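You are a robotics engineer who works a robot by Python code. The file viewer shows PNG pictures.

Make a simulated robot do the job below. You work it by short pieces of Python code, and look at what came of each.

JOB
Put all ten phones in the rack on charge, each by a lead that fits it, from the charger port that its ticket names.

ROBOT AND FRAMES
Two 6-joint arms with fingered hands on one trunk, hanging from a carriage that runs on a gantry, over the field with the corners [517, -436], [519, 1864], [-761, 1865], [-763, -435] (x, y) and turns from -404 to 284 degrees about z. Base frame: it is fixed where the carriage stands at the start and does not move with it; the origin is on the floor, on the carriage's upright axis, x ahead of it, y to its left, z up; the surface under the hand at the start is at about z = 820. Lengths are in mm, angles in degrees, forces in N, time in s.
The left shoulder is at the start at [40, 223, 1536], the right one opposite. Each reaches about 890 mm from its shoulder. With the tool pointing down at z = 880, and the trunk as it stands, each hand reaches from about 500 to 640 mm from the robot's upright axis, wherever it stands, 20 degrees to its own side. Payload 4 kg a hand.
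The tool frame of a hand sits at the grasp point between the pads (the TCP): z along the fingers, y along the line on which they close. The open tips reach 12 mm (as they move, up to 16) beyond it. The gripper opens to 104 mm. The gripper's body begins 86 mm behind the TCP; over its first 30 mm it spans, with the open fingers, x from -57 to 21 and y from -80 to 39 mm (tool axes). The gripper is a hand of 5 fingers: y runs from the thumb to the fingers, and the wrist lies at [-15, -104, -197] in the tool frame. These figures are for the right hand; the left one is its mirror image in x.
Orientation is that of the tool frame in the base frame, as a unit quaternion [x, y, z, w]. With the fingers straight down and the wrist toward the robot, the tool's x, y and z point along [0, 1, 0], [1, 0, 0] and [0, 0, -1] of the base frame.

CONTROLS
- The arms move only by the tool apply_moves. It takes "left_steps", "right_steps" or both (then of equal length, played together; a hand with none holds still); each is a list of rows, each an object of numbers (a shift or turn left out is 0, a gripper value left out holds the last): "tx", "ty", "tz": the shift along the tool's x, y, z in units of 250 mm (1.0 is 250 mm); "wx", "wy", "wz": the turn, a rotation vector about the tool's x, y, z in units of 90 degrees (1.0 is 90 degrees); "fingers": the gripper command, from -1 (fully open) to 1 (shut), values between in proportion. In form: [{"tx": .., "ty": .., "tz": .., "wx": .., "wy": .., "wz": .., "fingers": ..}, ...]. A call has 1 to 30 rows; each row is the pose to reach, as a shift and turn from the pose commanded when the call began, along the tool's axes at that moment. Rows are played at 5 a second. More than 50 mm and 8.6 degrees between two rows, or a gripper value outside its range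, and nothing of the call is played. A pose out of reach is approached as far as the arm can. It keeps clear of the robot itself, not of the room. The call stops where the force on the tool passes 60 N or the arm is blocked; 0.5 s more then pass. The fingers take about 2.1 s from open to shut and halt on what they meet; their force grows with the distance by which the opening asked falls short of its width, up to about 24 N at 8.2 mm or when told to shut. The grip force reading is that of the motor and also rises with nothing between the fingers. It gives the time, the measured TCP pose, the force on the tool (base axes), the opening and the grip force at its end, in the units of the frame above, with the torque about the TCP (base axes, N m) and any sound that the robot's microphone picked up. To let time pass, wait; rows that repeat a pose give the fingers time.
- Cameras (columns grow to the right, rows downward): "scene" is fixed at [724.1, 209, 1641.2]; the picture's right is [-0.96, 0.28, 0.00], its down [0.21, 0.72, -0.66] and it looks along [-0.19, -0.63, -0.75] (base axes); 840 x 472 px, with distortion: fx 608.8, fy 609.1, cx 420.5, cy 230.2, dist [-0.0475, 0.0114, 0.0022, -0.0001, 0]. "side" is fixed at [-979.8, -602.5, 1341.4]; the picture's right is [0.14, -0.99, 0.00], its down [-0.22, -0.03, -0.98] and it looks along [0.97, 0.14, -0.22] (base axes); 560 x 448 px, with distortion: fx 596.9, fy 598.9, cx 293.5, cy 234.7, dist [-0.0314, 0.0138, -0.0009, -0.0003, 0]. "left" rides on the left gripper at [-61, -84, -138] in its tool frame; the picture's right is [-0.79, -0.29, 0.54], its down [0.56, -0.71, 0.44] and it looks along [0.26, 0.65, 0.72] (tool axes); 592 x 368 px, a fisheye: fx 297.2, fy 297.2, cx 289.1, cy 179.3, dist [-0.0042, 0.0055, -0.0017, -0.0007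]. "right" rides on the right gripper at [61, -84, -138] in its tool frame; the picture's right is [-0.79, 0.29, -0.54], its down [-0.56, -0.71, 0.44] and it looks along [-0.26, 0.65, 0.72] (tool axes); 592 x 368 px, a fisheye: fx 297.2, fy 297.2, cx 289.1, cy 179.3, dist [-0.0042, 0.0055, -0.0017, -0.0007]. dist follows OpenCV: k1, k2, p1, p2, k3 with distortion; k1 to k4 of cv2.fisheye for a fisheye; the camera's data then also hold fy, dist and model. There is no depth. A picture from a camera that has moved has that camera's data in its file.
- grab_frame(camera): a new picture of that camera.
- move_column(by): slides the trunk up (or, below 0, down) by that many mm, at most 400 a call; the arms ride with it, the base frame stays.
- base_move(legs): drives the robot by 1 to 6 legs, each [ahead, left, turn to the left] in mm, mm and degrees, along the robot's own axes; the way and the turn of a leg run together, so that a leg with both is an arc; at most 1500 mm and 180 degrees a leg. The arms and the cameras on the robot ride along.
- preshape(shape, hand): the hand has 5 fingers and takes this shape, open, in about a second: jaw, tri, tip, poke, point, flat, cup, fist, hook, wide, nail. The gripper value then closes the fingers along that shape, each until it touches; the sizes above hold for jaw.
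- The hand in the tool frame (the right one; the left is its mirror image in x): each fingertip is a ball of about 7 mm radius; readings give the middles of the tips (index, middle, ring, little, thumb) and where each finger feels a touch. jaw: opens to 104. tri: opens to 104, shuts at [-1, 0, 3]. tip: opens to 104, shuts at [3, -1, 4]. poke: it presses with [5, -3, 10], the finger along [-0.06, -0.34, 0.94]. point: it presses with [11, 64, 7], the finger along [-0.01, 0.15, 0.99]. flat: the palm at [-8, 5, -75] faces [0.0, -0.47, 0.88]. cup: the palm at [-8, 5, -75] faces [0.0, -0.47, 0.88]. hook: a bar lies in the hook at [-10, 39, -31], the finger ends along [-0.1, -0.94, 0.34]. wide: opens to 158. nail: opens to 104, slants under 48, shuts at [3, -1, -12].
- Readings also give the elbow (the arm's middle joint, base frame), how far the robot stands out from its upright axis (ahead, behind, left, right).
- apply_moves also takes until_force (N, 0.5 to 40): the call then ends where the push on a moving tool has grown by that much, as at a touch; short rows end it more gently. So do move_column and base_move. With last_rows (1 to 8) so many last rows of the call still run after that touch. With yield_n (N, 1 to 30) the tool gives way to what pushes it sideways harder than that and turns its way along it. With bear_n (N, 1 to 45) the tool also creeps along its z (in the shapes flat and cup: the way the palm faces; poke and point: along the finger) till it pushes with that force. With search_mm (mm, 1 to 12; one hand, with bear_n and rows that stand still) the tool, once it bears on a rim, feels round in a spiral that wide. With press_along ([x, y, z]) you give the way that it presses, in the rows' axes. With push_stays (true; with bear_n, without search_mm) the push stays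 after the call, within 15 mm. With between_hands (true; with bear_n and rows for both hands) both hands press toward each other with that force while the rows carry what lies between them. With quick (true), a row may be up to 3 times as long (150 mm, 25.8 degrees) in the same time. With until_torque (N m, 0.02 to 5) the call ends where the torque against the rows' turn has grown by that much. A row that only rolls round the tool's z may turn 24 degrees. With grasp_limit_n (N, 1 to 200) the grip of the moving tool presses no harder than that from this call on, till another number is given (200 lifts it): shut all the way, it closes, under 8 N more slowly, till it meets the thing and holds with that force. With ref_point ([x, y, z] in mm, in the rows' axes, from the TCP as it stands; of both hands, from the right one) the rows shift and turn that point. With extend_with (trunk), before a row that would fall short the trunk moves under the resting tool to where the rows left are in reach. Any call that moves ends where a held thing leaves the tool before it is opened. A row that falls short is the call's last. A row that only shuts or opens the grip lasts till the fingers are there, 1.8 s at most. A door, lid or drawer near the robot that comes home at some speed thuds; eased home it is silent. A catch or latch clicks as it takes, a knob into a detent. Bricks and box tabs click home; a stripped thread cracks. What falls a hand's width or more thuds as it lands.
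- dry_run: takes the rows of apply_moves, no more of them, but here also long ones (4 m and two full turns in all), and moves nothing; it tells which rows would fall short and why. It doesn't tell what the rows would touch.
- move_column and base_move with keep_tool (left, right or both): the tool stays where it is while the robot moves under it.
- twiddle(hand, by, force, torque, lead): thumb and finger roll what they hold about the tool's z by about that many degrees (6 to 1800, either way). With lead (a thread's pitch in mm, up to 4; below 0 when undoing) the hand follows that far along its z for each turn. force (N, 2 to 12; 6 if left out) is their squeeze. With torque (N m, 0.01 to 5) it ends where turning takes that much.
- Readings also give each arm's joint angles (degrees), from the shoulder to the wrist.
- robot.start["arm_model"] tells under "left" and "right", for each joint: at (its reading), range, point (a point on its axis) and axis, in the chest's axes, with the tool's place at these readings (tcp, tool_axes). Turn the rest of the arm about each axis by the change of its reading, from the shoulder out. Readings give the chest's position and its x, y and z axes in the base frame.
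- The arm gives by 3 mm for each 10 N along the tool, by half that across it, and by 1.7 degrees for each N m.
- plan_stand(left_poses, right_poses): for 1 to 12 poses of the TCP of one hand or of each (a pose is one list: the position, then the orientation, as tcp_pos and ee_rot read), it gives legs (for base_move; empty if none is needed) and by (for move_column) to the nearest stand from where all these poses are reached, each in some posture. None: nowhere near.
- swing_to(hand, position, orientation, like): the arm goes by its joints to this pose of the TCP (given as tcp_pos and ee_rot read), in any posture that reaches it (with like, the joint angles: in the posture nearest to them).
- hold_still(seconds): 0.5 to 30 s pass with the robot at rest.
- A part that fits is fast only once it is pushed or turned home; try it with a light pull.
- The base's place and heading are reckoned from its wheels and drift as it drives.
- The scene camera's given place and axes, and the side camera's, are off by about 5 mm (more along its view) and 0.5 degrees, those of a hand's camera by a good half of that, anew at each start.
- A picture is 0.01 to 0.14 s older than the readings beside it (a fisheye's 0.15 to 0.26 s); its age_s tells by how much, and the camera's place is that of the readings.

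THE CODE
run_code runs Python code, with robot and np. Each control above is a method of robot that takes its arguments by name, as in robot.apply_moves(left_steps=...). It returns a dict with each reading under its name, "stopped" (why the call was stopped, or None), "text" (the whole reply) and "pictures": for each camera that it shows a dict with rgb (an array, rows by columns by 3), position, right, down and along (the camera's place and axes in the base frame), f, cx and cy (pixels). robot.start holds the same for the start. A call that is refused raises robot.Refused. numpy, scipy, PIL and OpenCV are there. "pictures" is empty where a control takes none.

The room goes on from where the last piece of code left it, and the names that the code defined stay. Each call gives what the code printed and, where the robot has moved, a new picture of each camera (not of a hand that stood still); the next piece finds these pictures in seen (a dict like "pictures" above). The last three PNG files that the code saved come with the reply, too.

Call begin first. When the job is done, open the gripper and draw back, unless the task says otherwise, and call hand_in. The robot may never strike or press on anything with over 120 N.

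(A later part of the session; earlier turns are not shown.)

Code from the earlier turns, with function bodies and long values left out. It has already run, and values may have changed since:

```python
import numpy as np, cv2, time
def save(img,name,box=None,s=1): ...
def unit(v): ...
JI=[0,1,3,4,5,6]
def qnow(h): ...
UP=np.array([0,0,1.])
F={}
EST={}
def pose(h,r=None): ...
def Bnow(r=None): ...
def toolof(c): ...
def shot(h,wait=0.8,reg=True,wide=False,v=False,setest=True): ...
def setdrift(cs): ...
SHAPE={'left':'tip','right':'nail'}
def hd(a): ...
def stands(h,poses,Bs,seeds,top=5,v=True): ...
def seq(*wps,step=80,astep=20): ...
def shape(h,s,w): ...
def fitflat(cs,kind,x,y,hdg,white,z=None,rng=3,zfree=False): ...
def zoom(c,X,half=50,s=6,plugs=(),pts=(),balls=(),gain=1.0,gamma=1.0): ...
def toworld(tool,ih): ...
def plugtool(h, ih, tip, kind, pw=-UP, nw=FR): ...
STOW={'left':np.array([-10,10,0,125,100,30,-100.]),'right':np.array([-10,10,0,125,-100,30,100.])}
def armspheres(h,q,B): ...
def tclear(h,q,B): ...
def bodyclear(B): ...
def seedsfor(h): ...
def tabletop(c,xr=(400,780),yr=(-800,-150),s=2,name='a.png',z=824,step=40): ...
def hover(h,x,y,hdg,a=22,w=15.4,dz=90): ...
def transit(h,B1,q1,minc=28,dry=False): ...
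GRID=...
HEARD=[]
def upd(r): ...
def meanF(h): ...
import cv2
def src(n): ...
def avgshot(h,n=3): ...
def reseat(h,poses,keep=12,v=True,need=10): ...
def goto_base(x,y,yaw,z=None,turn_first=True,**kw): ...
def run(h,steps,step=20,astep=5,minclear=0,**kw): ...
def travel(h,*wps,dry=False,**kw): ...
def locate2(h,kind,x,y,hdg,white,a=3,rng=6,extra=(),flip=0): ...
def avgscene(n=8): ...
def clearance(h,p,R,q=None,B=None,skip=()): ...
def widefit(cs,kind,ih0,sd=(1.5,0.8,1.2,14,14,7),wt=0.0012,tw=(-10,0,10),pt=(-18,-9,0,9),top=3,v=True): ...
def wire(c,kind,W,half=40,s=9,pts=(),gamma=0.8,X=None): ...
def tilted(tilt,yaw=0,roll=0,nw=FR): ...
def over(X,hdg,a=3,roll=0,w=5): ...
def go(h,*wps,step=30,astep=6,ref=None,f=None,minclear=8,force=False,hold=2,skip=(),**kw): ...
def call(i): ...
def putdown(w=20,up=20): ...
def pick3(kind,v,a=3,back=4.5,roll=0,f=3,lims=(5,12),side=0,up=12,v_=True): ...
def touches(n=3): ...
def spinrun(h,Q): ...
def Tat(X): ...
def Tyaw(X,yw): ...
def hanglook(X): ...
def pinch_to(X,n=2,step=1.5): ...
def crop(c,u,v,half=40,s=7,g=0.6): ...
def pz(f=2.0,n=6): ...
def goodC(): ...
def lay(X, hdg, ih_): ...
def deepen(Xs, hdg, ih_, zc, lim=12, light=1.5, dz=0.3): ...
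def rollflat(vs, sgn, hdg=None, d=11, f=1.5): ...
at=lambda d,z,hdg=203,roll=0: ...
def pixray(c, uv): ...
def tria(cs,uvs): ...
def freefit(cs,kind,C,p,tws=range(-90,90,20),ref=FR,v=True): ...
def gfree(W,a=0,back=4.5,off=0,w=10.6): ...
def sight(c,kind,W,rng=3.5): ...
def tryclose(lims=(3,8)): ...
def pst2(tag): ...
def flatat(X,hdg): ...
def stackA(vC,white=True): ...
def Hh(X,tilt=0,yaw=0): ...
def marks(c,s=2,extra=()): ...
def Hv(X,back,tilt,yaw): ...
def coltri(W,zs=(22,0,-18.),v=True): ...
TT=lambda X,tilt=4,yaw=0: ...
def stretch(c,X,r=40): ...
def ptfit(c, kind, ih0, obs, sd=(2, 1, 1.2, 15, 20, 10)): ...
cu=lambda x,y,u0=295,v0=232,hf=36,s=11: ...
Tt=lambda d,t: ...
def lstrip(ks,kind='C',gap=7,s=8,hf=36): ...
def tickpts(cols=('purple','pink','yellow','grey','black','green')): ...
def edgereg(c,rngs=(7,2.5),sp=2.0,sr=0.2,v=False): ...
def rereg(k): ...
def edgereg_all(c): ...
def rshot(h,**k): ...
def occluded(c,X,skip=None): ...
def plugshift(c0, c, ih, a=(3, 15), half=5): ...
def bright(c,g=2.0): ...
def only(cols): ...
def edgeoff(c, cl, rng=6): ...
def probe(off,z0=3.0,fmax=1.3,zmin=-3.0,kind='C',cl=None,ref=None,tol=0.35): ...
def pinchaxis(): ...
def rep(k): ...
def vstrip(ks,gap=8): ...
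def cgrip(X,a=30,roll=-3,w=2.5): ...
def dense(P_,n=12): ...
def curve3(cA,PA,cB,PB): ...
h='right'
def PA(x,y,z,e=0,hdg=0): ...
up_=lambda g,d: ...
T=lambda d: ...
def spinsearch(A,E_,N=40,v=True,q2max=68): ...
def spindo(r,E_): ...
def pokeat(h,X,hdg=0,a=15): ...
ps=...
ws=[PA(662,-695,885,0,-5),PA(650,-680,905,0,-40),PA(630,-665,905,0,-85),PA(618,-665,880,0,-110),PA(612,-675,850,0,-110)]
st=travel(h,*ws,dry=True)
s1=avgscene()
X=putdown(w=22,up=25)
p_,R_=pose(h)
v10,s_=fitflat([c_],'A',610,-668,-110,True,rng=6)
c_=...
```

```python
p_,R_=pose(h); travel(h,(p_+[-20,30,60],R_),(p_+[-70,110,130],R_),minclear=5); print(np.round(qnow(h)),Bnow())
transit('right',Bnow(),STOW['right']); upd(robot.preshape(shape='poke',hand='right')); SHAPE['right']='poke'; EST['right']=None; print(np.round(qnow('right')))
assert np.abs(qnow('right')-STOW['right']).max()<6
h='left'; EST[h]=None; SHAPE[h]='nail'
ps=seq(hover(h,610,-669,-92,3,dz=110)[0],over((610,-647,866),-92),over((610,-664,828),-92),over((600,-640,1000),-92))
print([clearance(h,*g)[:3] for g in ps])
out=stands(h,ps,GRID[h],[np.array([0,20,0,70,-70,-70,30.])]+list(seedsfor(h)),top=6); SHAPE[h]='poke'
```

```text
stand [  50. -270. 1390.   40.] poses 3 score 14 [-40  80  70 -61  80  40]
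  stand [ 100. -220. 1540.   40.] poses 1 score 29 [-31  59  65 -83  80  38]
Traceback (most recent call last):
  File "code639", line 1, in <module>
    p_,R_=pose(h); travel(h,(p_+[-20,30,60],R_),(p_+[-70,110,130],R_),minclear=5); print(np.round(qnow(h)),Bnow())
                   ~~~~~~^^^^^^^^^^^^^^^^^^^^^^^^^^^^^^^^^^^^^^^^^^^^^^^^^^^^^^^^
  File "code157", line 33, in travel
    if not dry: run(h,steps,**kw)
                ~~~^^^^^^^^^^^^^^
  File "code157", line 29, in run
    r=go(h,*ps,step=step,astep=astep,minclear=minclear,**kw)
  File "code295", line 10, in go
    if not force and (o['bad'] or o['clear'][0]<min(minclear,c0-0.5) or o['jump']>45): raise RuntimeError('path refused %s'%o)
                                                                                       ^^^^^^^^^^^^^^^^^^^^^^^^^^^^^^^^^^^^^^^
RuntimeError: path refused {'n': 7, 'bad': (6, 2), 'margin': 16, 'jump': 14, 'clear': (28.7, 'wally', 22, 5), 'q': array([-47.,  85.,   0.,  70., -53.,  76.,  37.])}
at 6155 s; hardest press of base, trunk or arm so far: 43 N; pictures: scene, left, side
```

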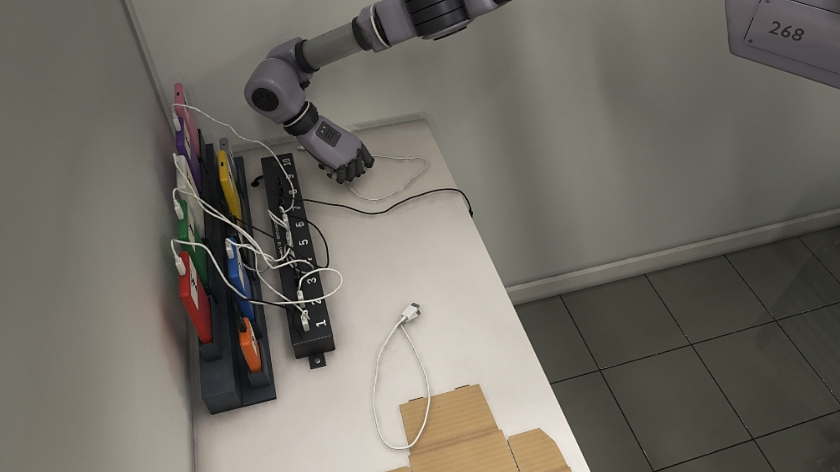

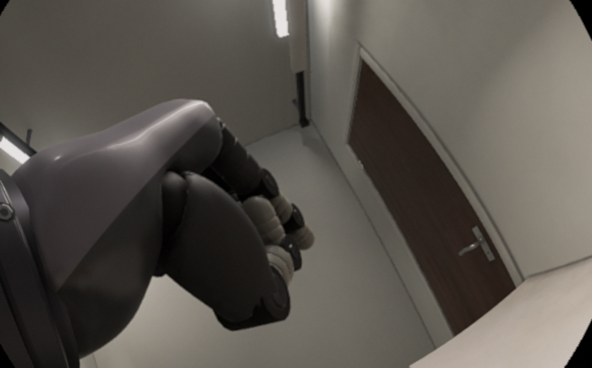

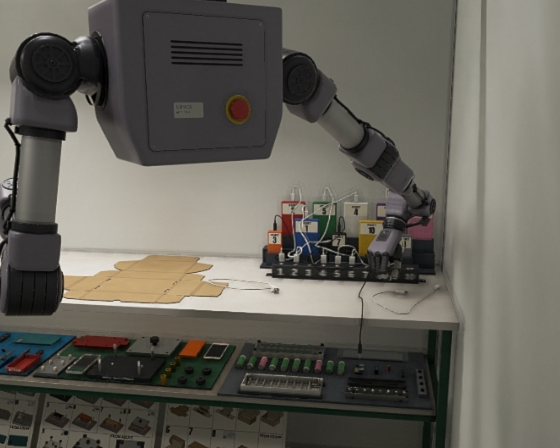

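```python
h='right'; upd(robot.move_column(by=110.0)); B=Bnow(); print(B); goto_base(B[0]-30,B[1]+130,B[3],B[2]); EST[h]=None; print(np.round(qnow(h)),Bnow(),np.round(pose(h)[0]))
transit('right',Bnow(),STOW['right']); upd(robot.preshape(shape='poke',hand='right')); SHAPE['right']='poke'; EST['right']=None; print(np.round(qnow('right')))
assert np.abs(qnow('right')-STOW['right']).max()<6
h='left'; EST[h]=None; SHAPE[h]='nail'
ps=seq(hover(h,610,-669,-92,3,dz=110)[0],over((610,-647,866),-92),over((610,-664,828),-92),over((600,-640,1000),-92))
print([clearance(h,*g)[:3] for g in ps])
out=stands(h,ps,GRID[h],[np.array([0,20,0,70,-70,-70,30.])]+list(seedsfor(h)),top=6); SHAPE[h]='poke'
```

```text
[  49.5  -270.11 1495.7    40.21]
[  11.   56.    0.   18. -112.   98.   12.] [  17.87 -142.02 1495.9    40.34] [ 587. -515.  965.]
transit via 3 clear [85. 75.] cap [80. 60.]
[ -10.   12.    0.  125. -100.   29.  102.]
[(56.1, 'wally', 4), (45.6, 'wally', 4), (8.8, 'table', 10), (36.6, 'wally', 4), (44.6, 'wally', 4), (52.6, 'wally', 4)]
28 [   0. -270. 1440. -100.] margin 28 clear 168 q5 68 [-23  50  90  13 -82 122] [-38  72 105  35 -83 143]
28 [   0. -270. 1440. -100.] margin 28 clear 168 q5 68 [-23  50  91  13 -82 122] [-38  72 105  35 -83 143]
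28 [   0. -270. 1440. -100.] margin 28 clear 168 q5 68 [-23  50  90  13 -82 122] [-38  72 105  35 -83 143]
28 [   0. -270. 1440. -100.] margin 28 clear 168 q5 68 [-23  50  90  13 -82 122] [-38  72 105  35 -83 143]
28 [   0. -270. 1490. -100.] margin 28 clear 166 q5 54 [-16  41  79   5 -76 117] [-24  52  94  19 -87 128]
28 [   0. -270. 1490. -100.] margin 28 clear 166 q5 54 [-16  41  79   5 -76 117] [-24  52  94  19 -87 128]
at 6167 s; hardest press of base, trunk or arm so far: 43 N; pictures: scene, right, left, side
```

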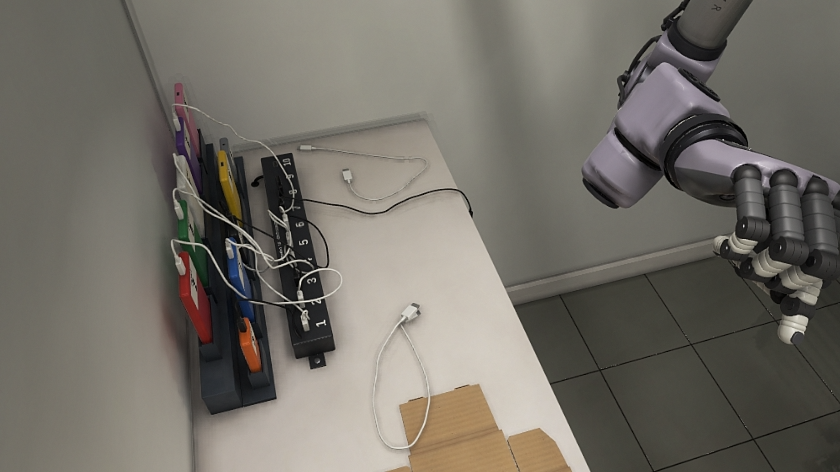

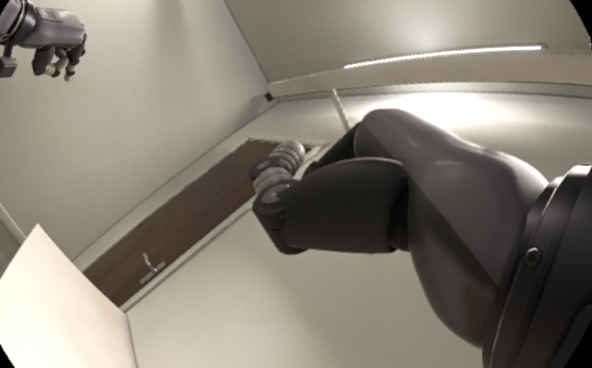

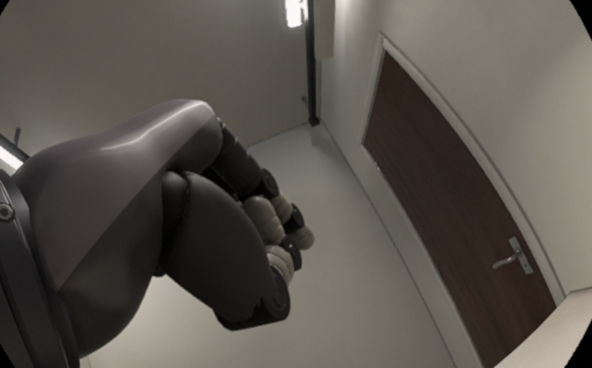

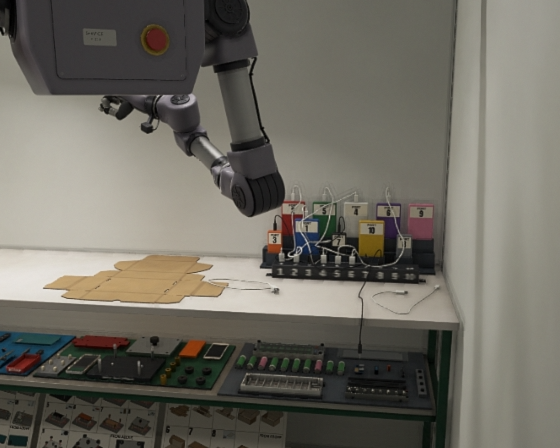

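```python
h='left'; shape(h,'nail',26); EST[h]=None
ps=seq(hover(h,610,-669,-92,3,dz=110)[0],over((610,-647,866),-92),over((610,-664,828),-92),over((600,-640,950),-92))
out=stands(h,ps,GRID[h],[np.array([-16,41,0,79,5,-76,117.])],v=False); seen_=set(); cand=[]
for o in out[:200]:
    if tuple(o[1]) in seen_: continue
    seen_.add(tuple(o[1])); cand.append(o)
for o in cand[:8]:
    print(round(o[0]),o[1],np.round(o[5][JI]),round(bodyclear(o[1])),round(tclear('right',STOW['right'],o[1])),clearance('right',*armspheres('right',STOW['right'],o[1]),STOW['right'],o[1])[:2])
    try: transit(h,o[1],o[5],dry=True)
    except Exception as e: print(e)
```

```text
35 [ -50. -270. 1440. -100.] [-23.  54.  83.  17. -75. 120.] 382 99 (98.7, 'wally')
transit via 6 clear [56. 56.] cap [56. 56.]
32 [ 100. -270. 1540. -110.] [-26.  34.  84.   0. -78. 131.] 337 136 (136.4, 'wally')
transit via 1 clear [56. 56.] cap [56. 56.]
31 [   0. -270. 1490. -100.] [-16.  41.  79.   5. -76. 117.] 382 99 (98.7, 'wally')
transit via 4 clear [56. 56.] cap [56. 56.]
31 [  50. -220. 1490. -110.] [-25.  45.  83.  12. -79. 129.] 387 186 (186.4, 'wally')
transit via 3 clear [56. 56.] cap [56. 56.]
30 [ 150. -320. 1590. -110.] [-26.  22.  80. -12. -74. 134.] 287 86 (86.4, 'wally')
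transit via 1 clear [56. 56.] cap [56. 56.]
30 [ 100. -320. 1540. -110.] [-35.  34.  90.  -1. -77. 137.] 287 86 (86.4, 'wally')
transit via 1 clear [56. 56.] cap [56. 56.]
30 [ -50. -120. 1340. -110.] [-19.  69.  76.  37. -79. 119.] 487 286 (286.4, 'wally')
transit via 1 clear [56. 56.] cap [56. 56.]
29 [  50.  -70. 1390. -120.] [-26.  66.  79.  37. -80. 133.] 497 386 (385.8, 'wally')
transit via 6 clear [56. 56.] cap [56. 56.]
at 6170 s; hardest press of base, trunk or arm so far: 43 N; pictures: scene, left, side
```

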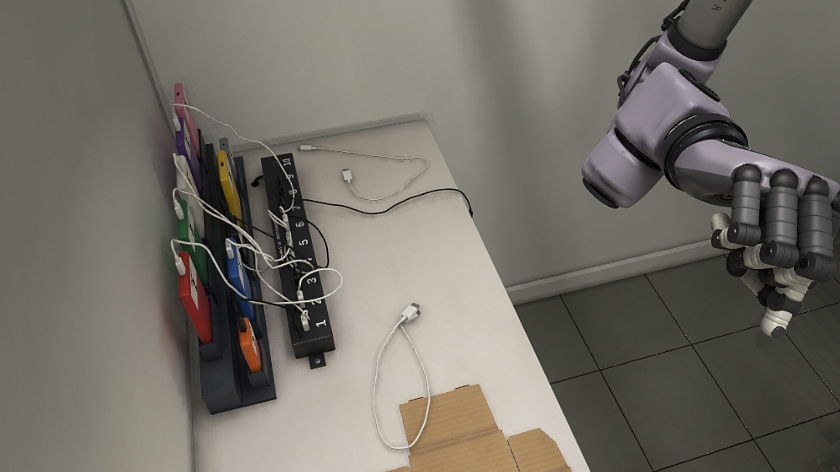

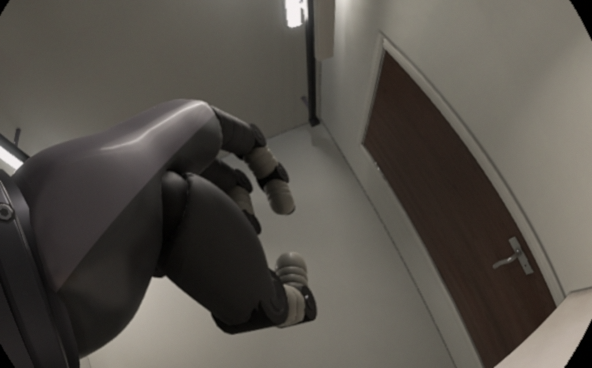

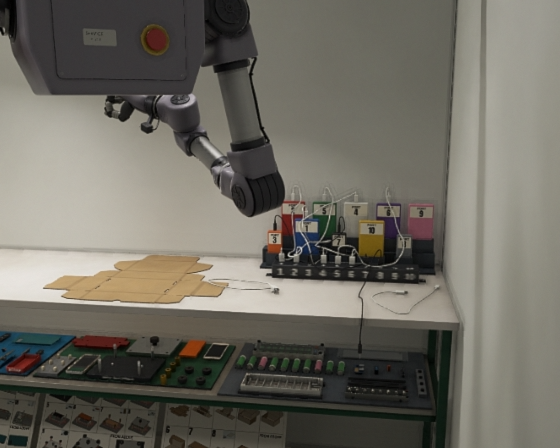

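```python
o=cand[3]; transit(h,o[1],o[5]); EST[h]=None; go(h,ps[0]); print(np.round(qnow(h)),Bnow())
c_=rshot(h,wide=True); print(c_['n'])
if c_['n']>=5: setdrift([c_])
v,c_=locate2(h,'A',610.5,-669,-92,True,rng=6); save(wire(c_,'A',c_['W'][1:],60,6,gamma=0.9),'a.png')
```

```text
transit via 3 clear [56. 56.] cap [56. 56.]
[-24.  45.   0.  83.  11. -79. 129.] [  50.39 -218.41 1490.2  -109.98]
25
drift yaw 0.08 at work [-1.63  1.1   0.  ]
flat [ 609.28 -670.41  -89.52] 0.216 n 19
at 6193 s; hardest press of base, trunk or arm so far: 43 N; pictures: scene, right, left, side, a.png
```

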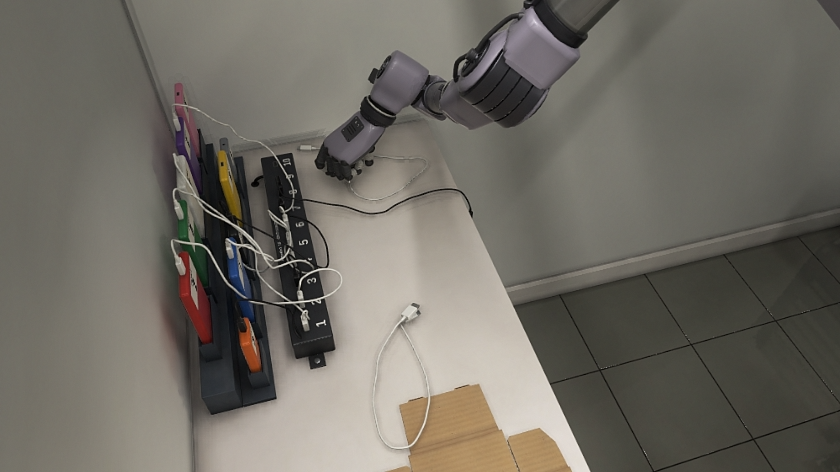

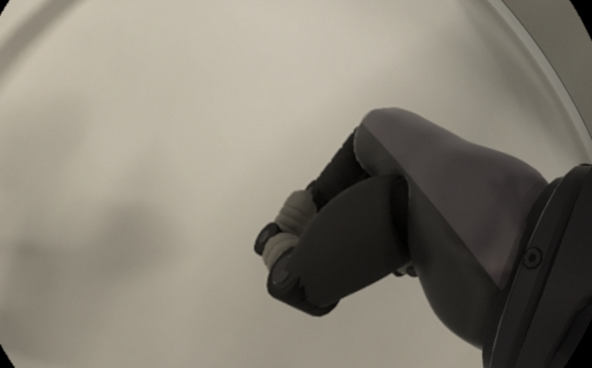

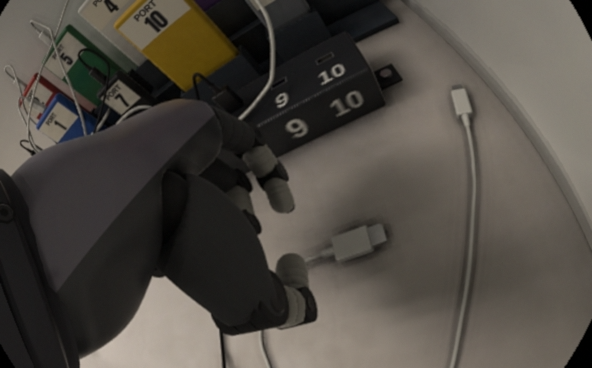

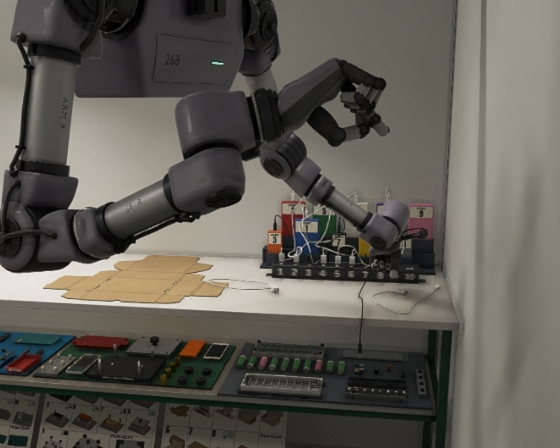

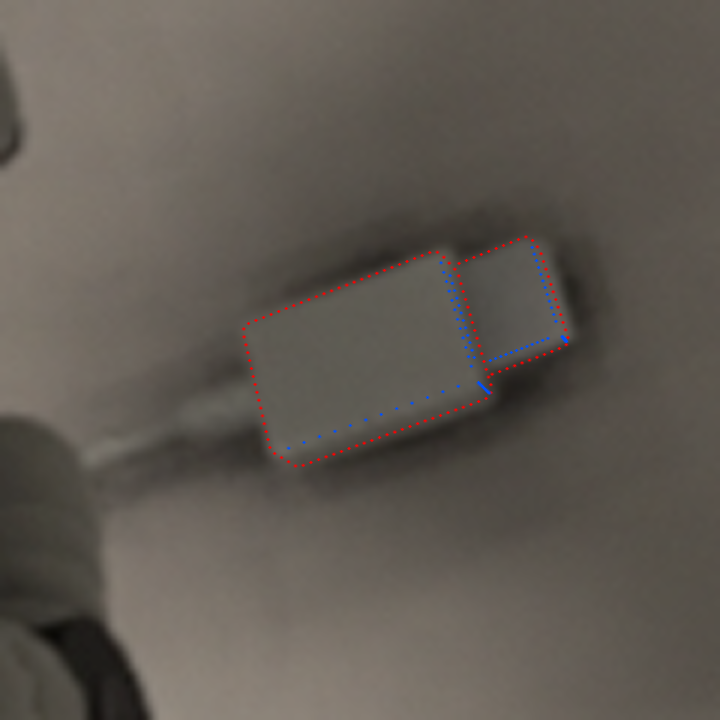

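```python
print(src('pick3')[:600]); print(src('widefit'))
ih,cs=pick3('A',v,a=5,back=4.5,roll=-1,f=5,lims=(5,12))
if ih is not None:
    i2=widefit([cs[2]],'A',ih,sd=(1.2,0.8,0.8,6,4,5),pt=(0,),tw=(-6,0,6)); print(ih,i2); save(np.hstack([zoom(cs[0],c_['W'][1],45,6,gamma=0.6),wire(cs[2],'A',toworld(toolof(cs[2]),i2),45,6,gamma=0.6)]),'a.png')
```

```text
#359 def pick3(kind,v,a=3,back=4.5,roll=0,f=3,lims=(5,12),side=0,up=12,v_=True):
    p_=hd(v[2]); X=np.array([v[0],v[1],828.0])-back*p_+side*np.cross(UP,p_); g=gpose2(h,X,p_,UP,a,PL[kind]['W']); Q=rv(p_*roll*(1 if h=='right' else -1)); g=(X+Q@(g[0]-X),Q@g[1])
    go(h,(g[0]+[0,0,22],g[1]),minclear=-2); go(h,(g[0]+[0,0,10],g[1]),minclear=-2); c=shot(h)
    go(h,(g[0]+[0,0,5],g[1]),step=3,minclear=-5,until_force=6); bear(h,f,10); c1=rshot(h); t=ST['r'][h+'_touch']
    if np.mean(c1['tips'],0)[2]>831: print('NOT DOWN',c1['tips'],t); return None,[c1]
    for lim in lims: upd(robot.apply_moves(**{h
#270 def widefit(cs,kind,ih0,sd=(1.5,0.8,1.2,14,14,7),wt=0.0012,tw=(-10,0,10),pt=(-18,-9,0,9),top=3,v=True):
    h=cs[0]['hand']; tp=ST['r'][h+'_fingertips']; occ=fingerocc(cs[0],h,tp); cts=[toolcam(c) for c in cs]; sd=np.array(sd,float)
    m=(np.array(tp[0])+np.array(tp[4]))/2; o=ih0[0]+ih0[1]*((m-ih0[0])@ih0[1])
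    for c in cts: grads(c,1.2); grads(c,0.9); grads(c,0.6)
    def f(x,sig): return -np.mean([escore2(c,kind,*pertp(ih0,x,o),sig,occ) for c in cts])+wt*np.sum((x/sd)**2)
    out=[]
    for p_ in pt:
        x=min([np.array([a,b,0,t,p_,r_],float) for a in (-1.5,0,1.5) for b in (-1,0,1) for t in tw for r_ in (-6,0,6)],key=lambda x:f(x,1.2)); st=np.array([.8,.6,.8,5,4,3.])
        for sig in (0.9,0.6):
            s_=minimize(f,x,args=(sig,),method='Nelder-Mead',options=dict(initial_simplex=np.vstack([x,x+np.diag(st)]),xatol=0.04,fatol=1e-5,maxfev=300)); x=s_.x; st=st*0.6
        out.append((s_.fun,x))
    out.sort(key=lambda t:t[0])
    if v: print(' wide',[(round(float(-a),3),np.round(x,1).tolist()) for a,x in out])
    return pertp(ih0,out[0][1],o)

roll -1 f 5 down True True | [-4.   5.1 -9.7] [ -1.6  -9.8 -13.2] 10.7 [[-6.7, 9.8, -12.0], [0.2, -15.6, -13.8]]
 wide [(0.178, [0.3, -0.3, 0.4, 3.1, 2.8, -1.7])]
(array([-5.34, -2.1 , -8.24]), array([-0.98, -0.18,  0.09]), array([-0.09, -0.  , -1.  ])) (array([-5.61, -2.52, -8.47]), array([-0.97, -0.21,  0.14]), array([-0.13, -0.07, -0.99]))
at 6207 s; hardest press of base, trunk or arm so far: 43 N; pictures: scene, left, side, a.png
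```

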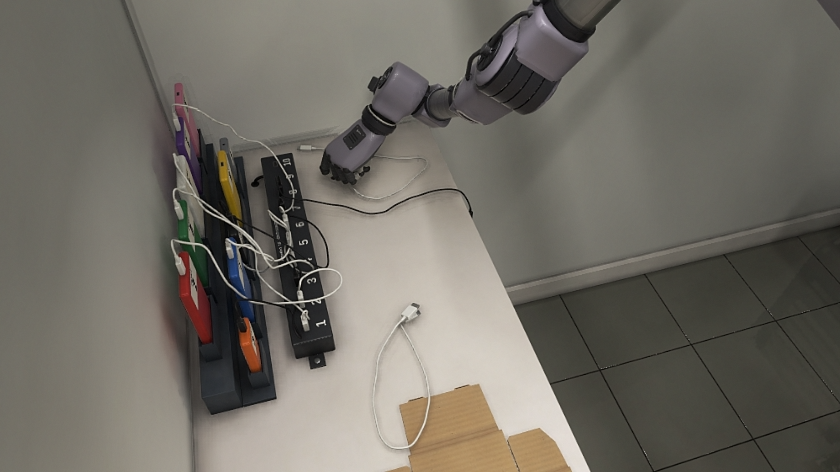

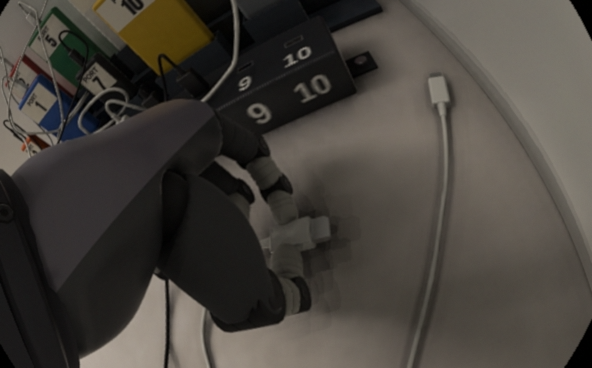

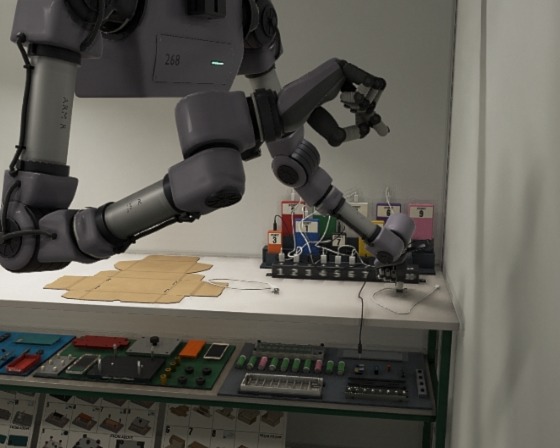

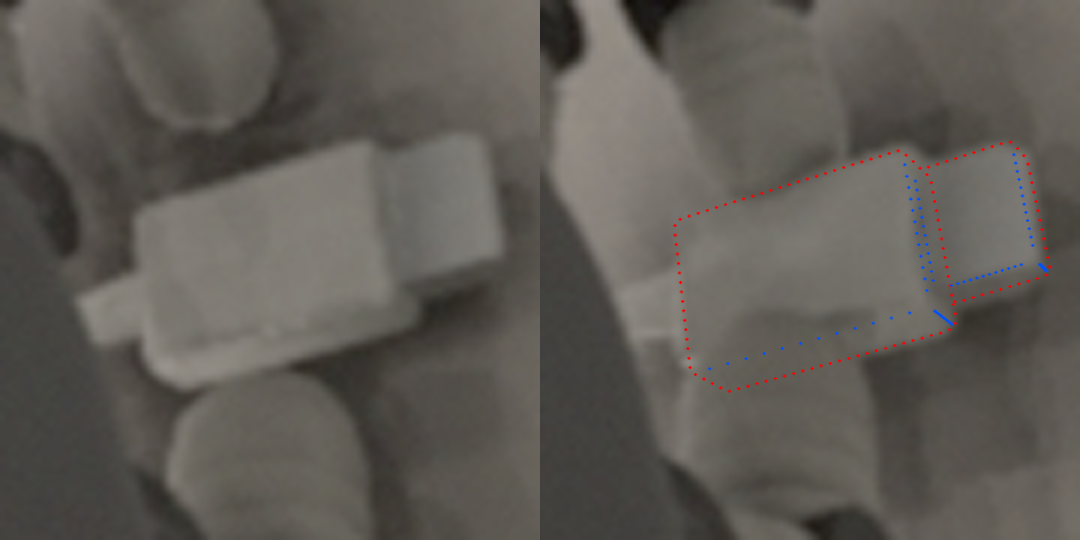

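```python
ih=(0.5*(ih[0]+i2[0]),unit(ih[1]+i2[1]),unit(ih[2]+i2[2])); port=sock=F['p10']['X']; pw,nw=tilted(0); T=lambda d:plugtool(h,ih,port+np.array(d,float),'A',pw,nw)
ws=[PA(605,-655,890,0,-95),PA(600,-650,950,-15,-125),PA(590,-660,1020,-50,-160),Tat((580,-680,1060)),Tat((560,-690,1200)),Tat((540,-690,1300)),Tat((495,-690,1300))]
print([clearance(h,*g)[:3] for g in ws])
st=travel(h,*ws,dry=True)
```

```text
[(61.8, 'wally', 4), (83.7, 'wally', 4), (76.7, 'wally', 5), (61.4, 'wally', 6), (51.4, 'wally', 6), (51.4, 'wally', 6), (51.4, 'wally', 6)]
  stand [ 150. -170. 1490. -110.] poses 17 score 25 [  3  15 117 -70 -83 -16]
at 6207 s; hardest press of base, trunk or arm so far: 43 N; pictures: none, as the robot has not moved
```

```python
run(h,st,step=12); upd(robot.hold_still(seconds=3)); print(*touches(2),HEARD[-1],meanF(h),Bnow(),np.round(qnow(h)))
```

```text
[ -3.6   4.6 -10. ] [ -2.5 -11.1 -13. ] 10.3 [[-7.6, 9.4, -12.4], [-1.2, -16.0, -13.5]] (6016.6, 'heard: snap') [0.13 0.12 0.  ] [ 148.41 -173.02 1490.4  -109.92] [  3.  16.   0. 117. -70. -83. -16.]
at 6228 s; hardest press of base, trunk or arm so far: 43 N; pictures: scene, right, left, side
```

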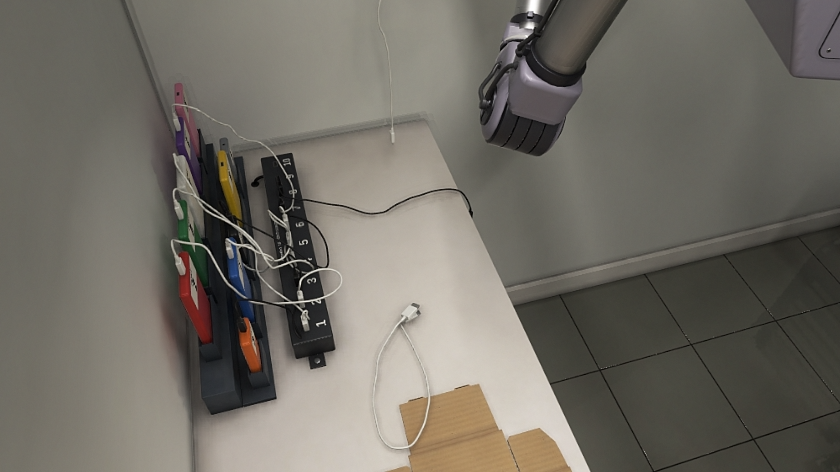

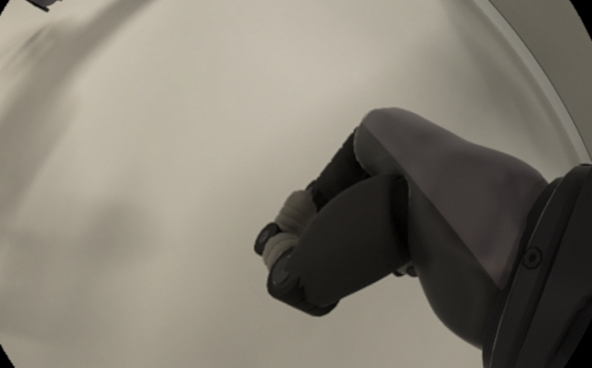

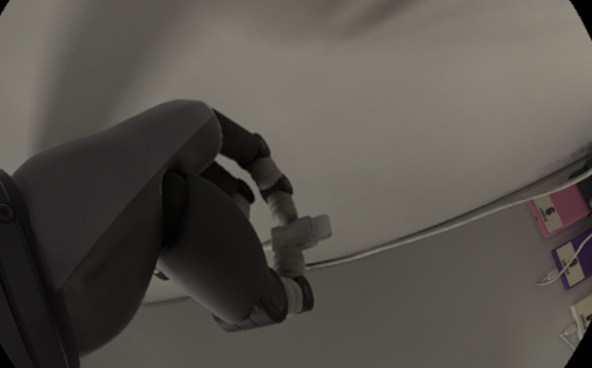

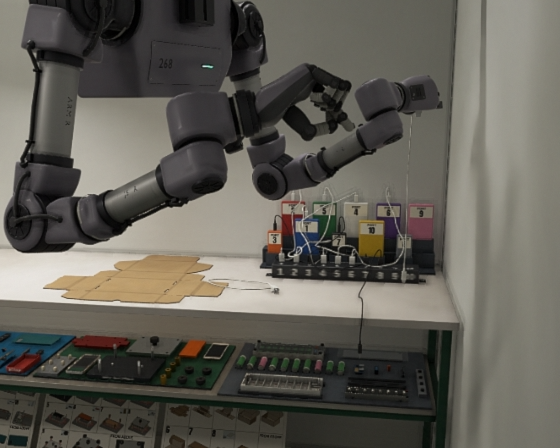

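```python
print(src('tria')); print(src('curve3'))
s1=avgscene(); s2=shot('side',wait=0); c1=avgshot(h)
print(tria([s1,s2],[(393,135),(404,275)]) if True else '')
save(np.hstack([crop(s1,300,0,200,200,4) if False else cv2.resize(s1['rgb'][0:200,300:500],None,fx=4,fy=4),cv2.resize(s2['rgb'][60:300,340:480],None,fx=800/240,fy=800/240)]),'a.png')
```

```text
#467 def tria(cs,uvs):
    A=np.zeros((3,3)); b=np.zeros(3)
    for c,uv in zip(cs,uvs): d=pixray(c,np.array(uv,float)); P=np.eye(3)-np.outer(d,d); A+=P; b+=P@c['position']
    X=np.linalg.solve(A,b); return X,[np.round(proj(c,X)-uv,1).tolist() for c,uv in zip(cs,uvs)]

#571 def curve3(cA,PA,cB,PB):
    PBd=dense(PB,8); RB=np.array([pixray(cB,u) for u in PBd]); out=[]
    for u in PA:
        d=pixray(cA,np.array(u,float)); n=np.cross(d,RB); n/=np.linalg.norm(n,axis=1)[:,None]; e=n@(cB['position']-cA['position']); js=[j for j in range(len(e)-1) if e[j]*e[j+1]<=0] or [np.abs(e).argmin()]
        out.append([np.round(tria([cA,cB],[np.array(u,float),PBd[j]])[0]).astype(int).tolist() for j in js])
    return out

(array([ 514.74, -676.21,  903.73]), [[-0.7, -1.9], [-1.0, 1.1]])
at 6228 s; hardest press of base, trunk or arm so far: 43 N; pictures: scene, side, a.png
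```

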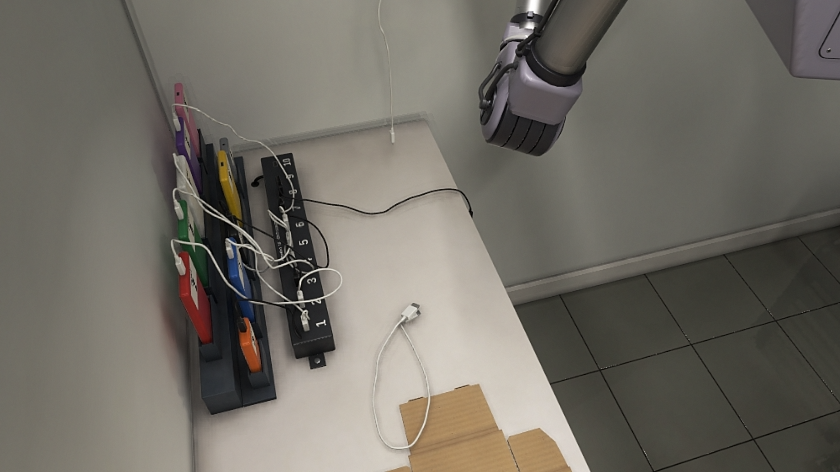

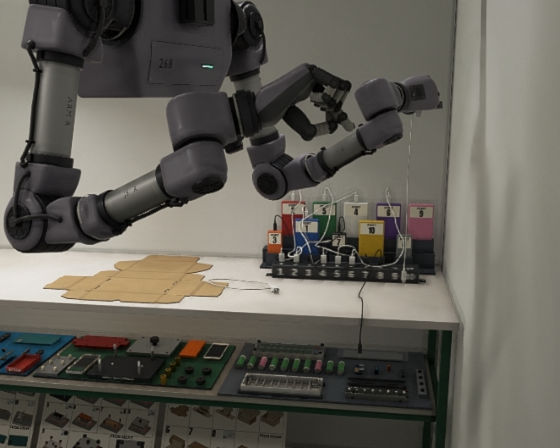

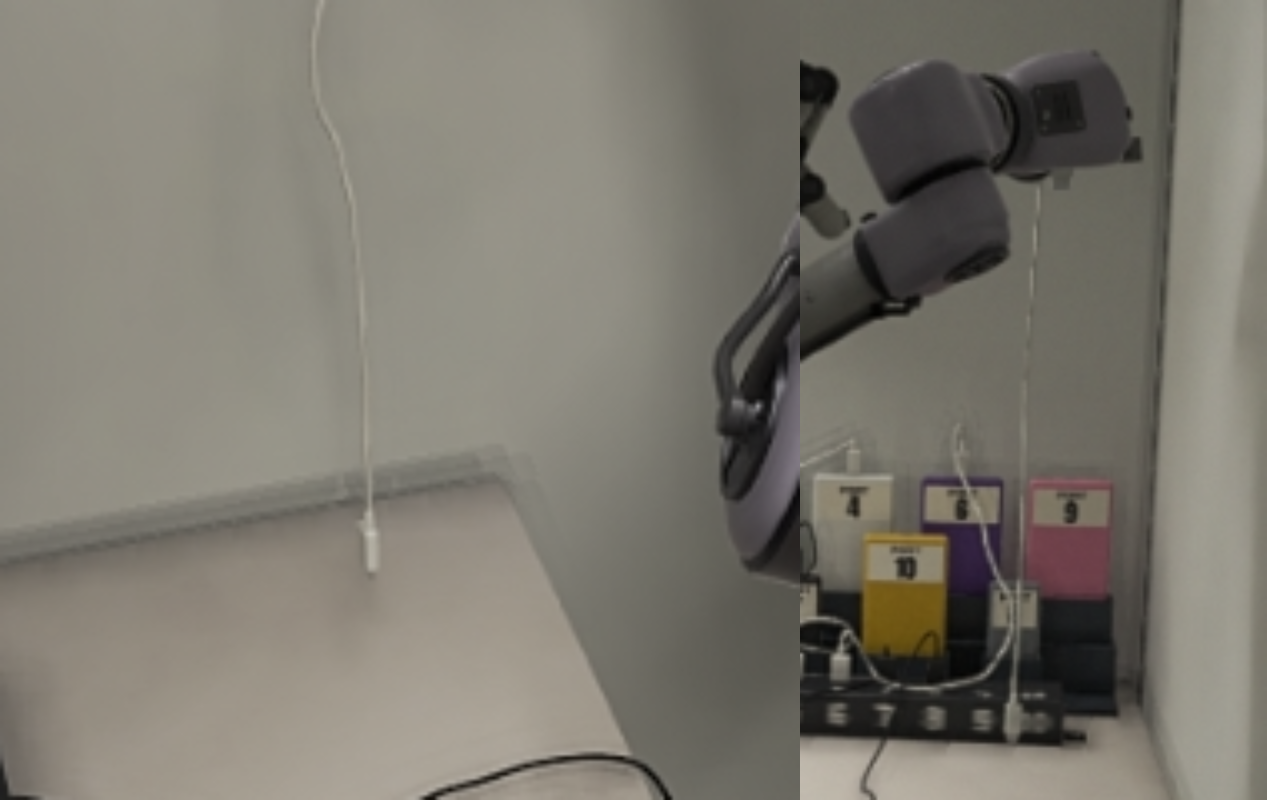

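```python
pw,nw=tilted(0,0,25); g=Tat((470,-670,1295)); print(clearance(h,*g)[:3]); travel(h,g,step=8); upd(robot.hold_still(seconds=3)); print(*touches(2),np.round(qnow(h)))
s1=avgscene(); s2=shot('side',wait=0)
save(np.hstack([cv2.resize(s1['rgb'][0:200,300:500],None,fx=4,fy=4),cv2.resize(s2['rgb'][60:300,340:480],None,fx=800/240,fy=800/240)]),'a.png')
```

```text
(61.8, 'wally', 12)
  stand None poses 2 score 15 [ 10   7 119 -66 -91 -47]
[-4.1  5.2 -9.9] [ -0.5  -9.6 -12.7] 10.1 [[-7.6, 9.4, -12.4], [-0.2, -15.8, -13.3]] [ 10.   6.   0. 119. -66. -90. -47.]
at 6234 s; hardest press of base, trunk or arm so far: 43 N; pictures: scene, left, side, a.png
```

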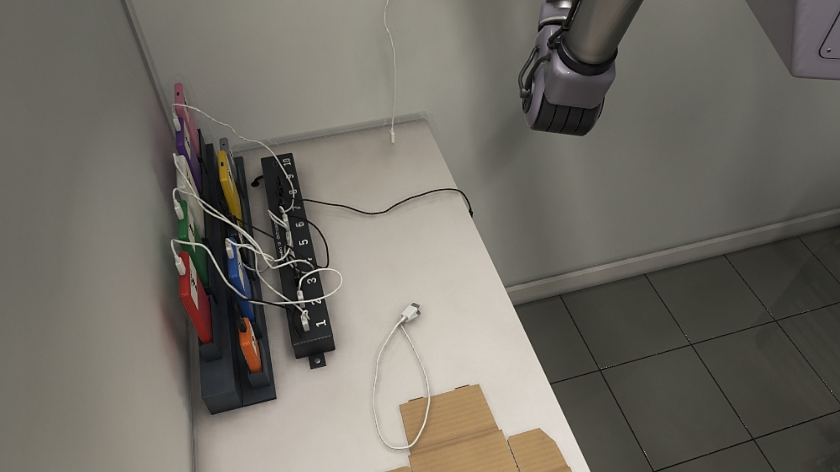

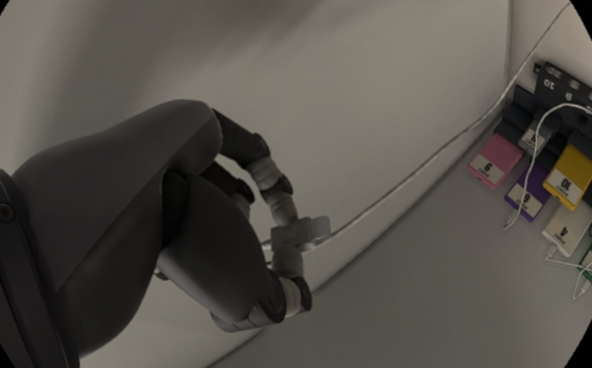

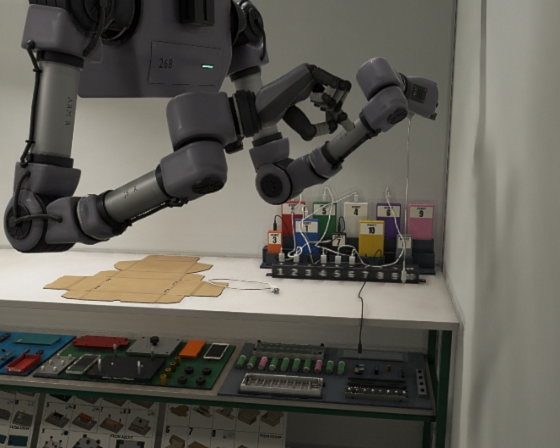

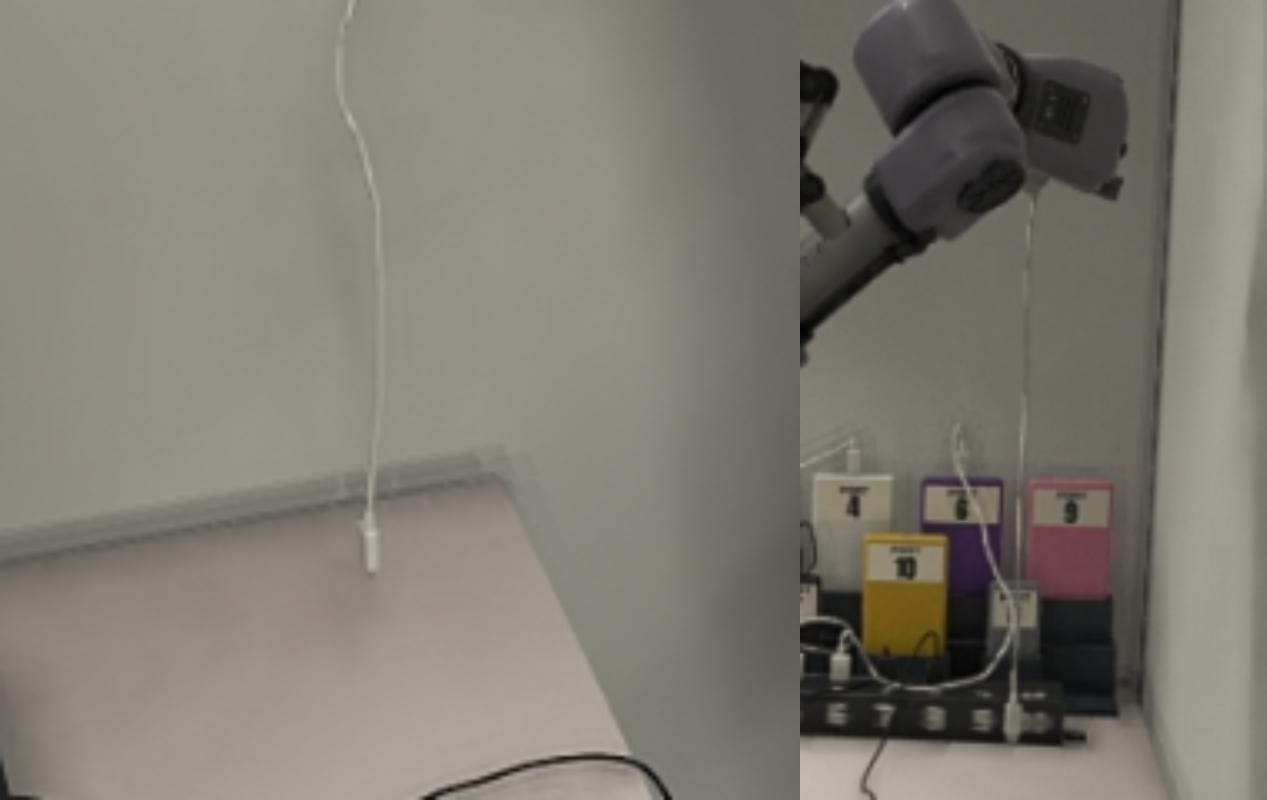

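```python
pw,nw=tilted(0,0,28)
travel(h,Tat((420,-690,1298)),Tat((355,-700,1298)),step=8); upd(robot.hold_still(seconds=3)); print(*touches(2),np.round(qnow(h)))
s1=avgscene(); s2=shot('side',wait=0)
save(np.hstack([cv2.resize(s1['rgb'][0:200,350:550],None,fx=4,fy=4),cv2.resize(s2['rgb'][60:300,340:480],None,fx=800/240,fy=800/240)]),'a.png')
```

```text
stand [   0.  -70. 1540. -110.] poses 3 score 29 [ 22  16  89 -56 -83 -34]
[-3.8  4.8 -9.8] [ -1.8 -10.2 -13. ] 9.8 [[-7.9, 9.8, -12.1], [0.1, -15.6, -12.8]] [ 22.  16.   0.  88. -57. -83. -34.]
at 6248 s; hardest press of base, trunk or arm so far: 43 N; pictures: scene, right, left, side, a.png
```

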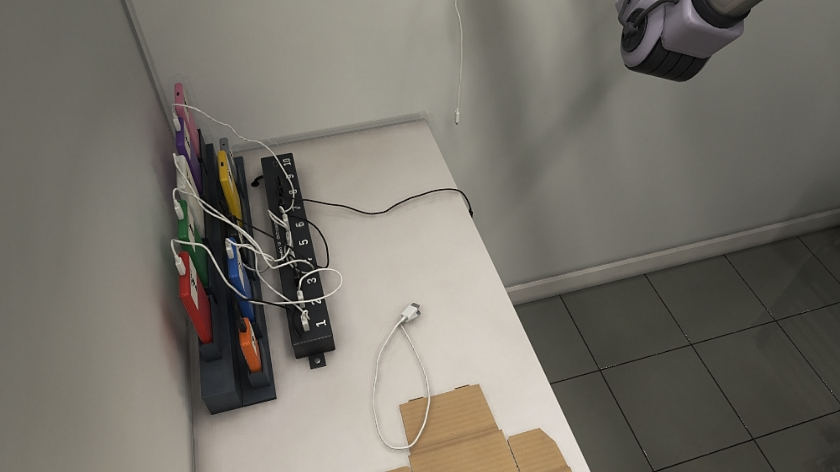

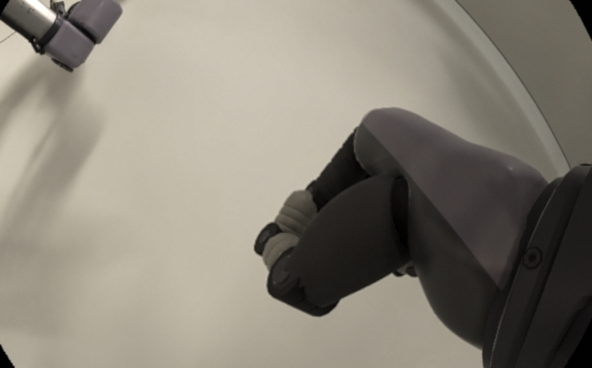

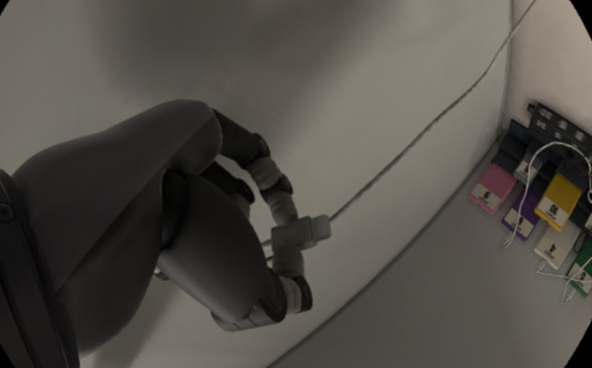

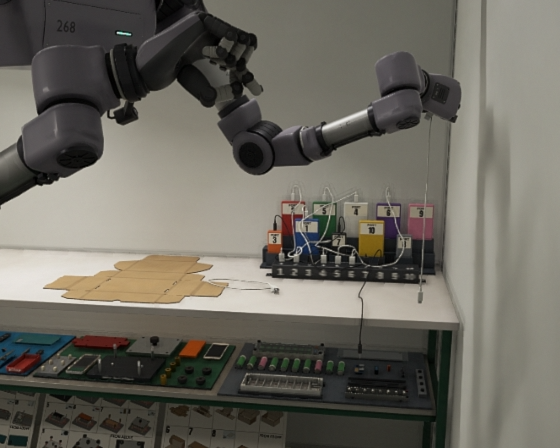

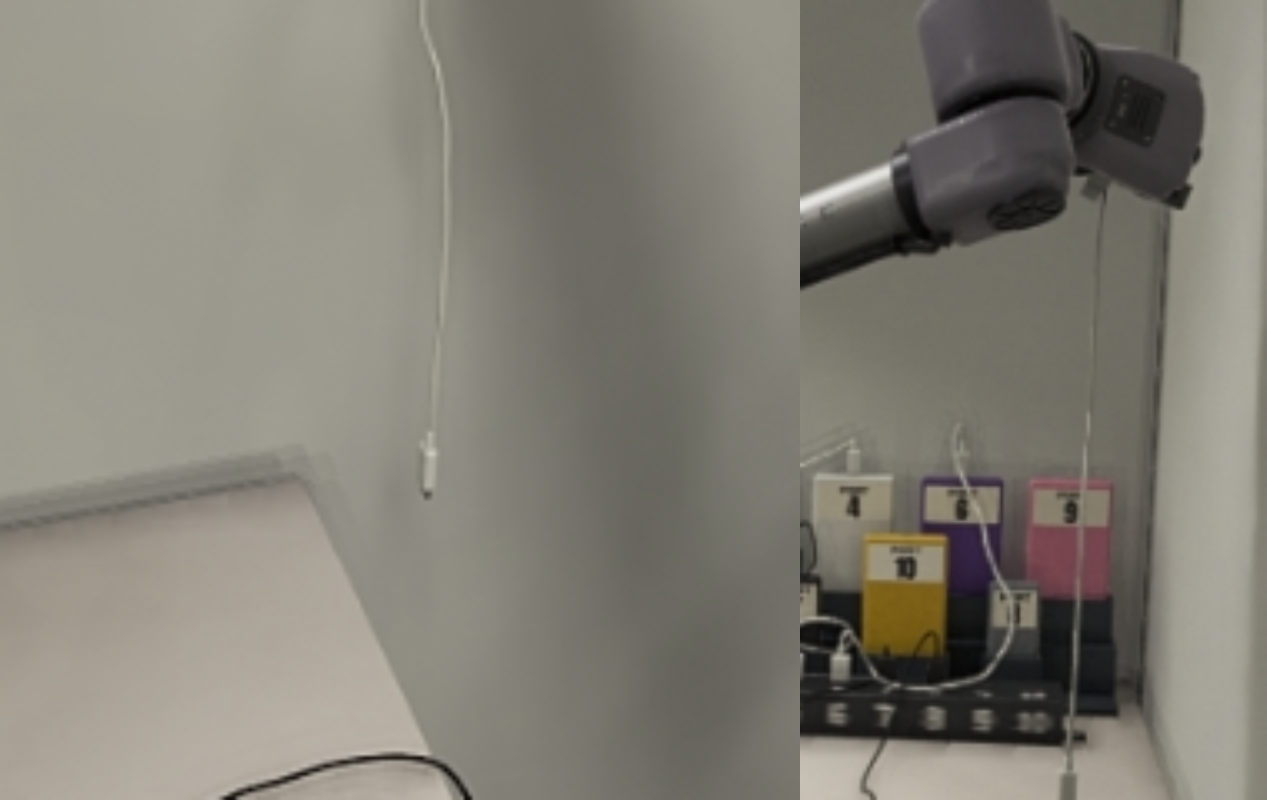

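```python
travel(h,Tat((355,-700,1150)),step=12); upd(robot.hold_still(seconds=1))
pw,nw=tilted(3,0,26); w1=[Tat((450,-695,1120)),Tat((540,-690,1060))]
pw,nw=tilted(8,0,12); w1+=[Tat((610,-692,990))]; pw,nw=tilted(10,0,0); w1+=[T([-90,0,75])]
print([clearance(h,*g)[:3] for g in w1])
travel(h,*w1,step=10)
ps=seq(T([-90,0,75]),T([0,0,0]),plugtool(h,ih,port+[-7,0,-8],'A',*tilted(20)),T([-70,0,50])); print([clearance(h,*g)[:3] for g in ps]); reseat(h,ps,keep=20,need=16); EST[h]=None
c_=rshot(h,wide=True); print(c_['n'],Bnow(),np.round(qnow(h)))
if c_['n']>=5: setdrift([c_])
c1=avgshot(h); s1=avgscene(); print(c1['n'],*touches(2))
ih_=widefit([c1],'A',ih,sd=(1,0.8,1,7,6,5),pt=(-5,5),tw=(-6,0,6)); print(ih_)
save(np.hstack([zoom(s1,port+[-10,0,10],50,6,pts=[port],gamma=0.55),wire(c1,'A',toworld(toolof(c1),ih_),60,5,[port],0.55)]),'a.png')
```

```text
stand None poses 3 score 25 [ 16  13  69 -64 -72 -10]
[(36.0, 'wally', 12), (41.0, 'wally', 12), (44.2, 'wally', 6), (41.4, 'wally', 6)]
  stand [   0.  -70. 1390. -110.] poses 8 score 29 [  9  41  35 -70 -41  60]
[(41.4, 'wally', 6), (39.5, 'table', 4), (2.0, 'table', 4), (8.3, 'charger', 10), (36.3, 'table', 4), (41.4, 'wally', 6)]
reseat 31 [  50. -120. 1340. -110.] way 32 [-12  46  72 -46 -60  43] [-10  44  63 -51 -55  49]
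14 [  48.64 -119.86 1341.6  -110.17] [-13.  46.   0.  72. -46. -60.  44.]
drift yaw 0.11 at work [-1.74 -0.61  0.  ]
14 [ -5.1   6.2 -11.7] [ -1.8 -10.  -13. ] 9.5 [[-7.9, 9.8, -12.1], [-0.7, -15.9, -12.8]]
 wide [(0.155, [1.1, 0.8, 0.4, -3.5, -1.0, -2.0]), (0.153, [1.0, 0.9, 0.0, -9.9, -0.6, 2.7])]
(array([-6.79, -1.78, -8.7 ]), array([-0.97, -0.23,  0.1 ]), array([-0.1 ,  0.03, -0.99]))
at 6271 s; hardest press of base, trunk or arm so far: 43 N; pictures: scene, right, left, side, a.png
```

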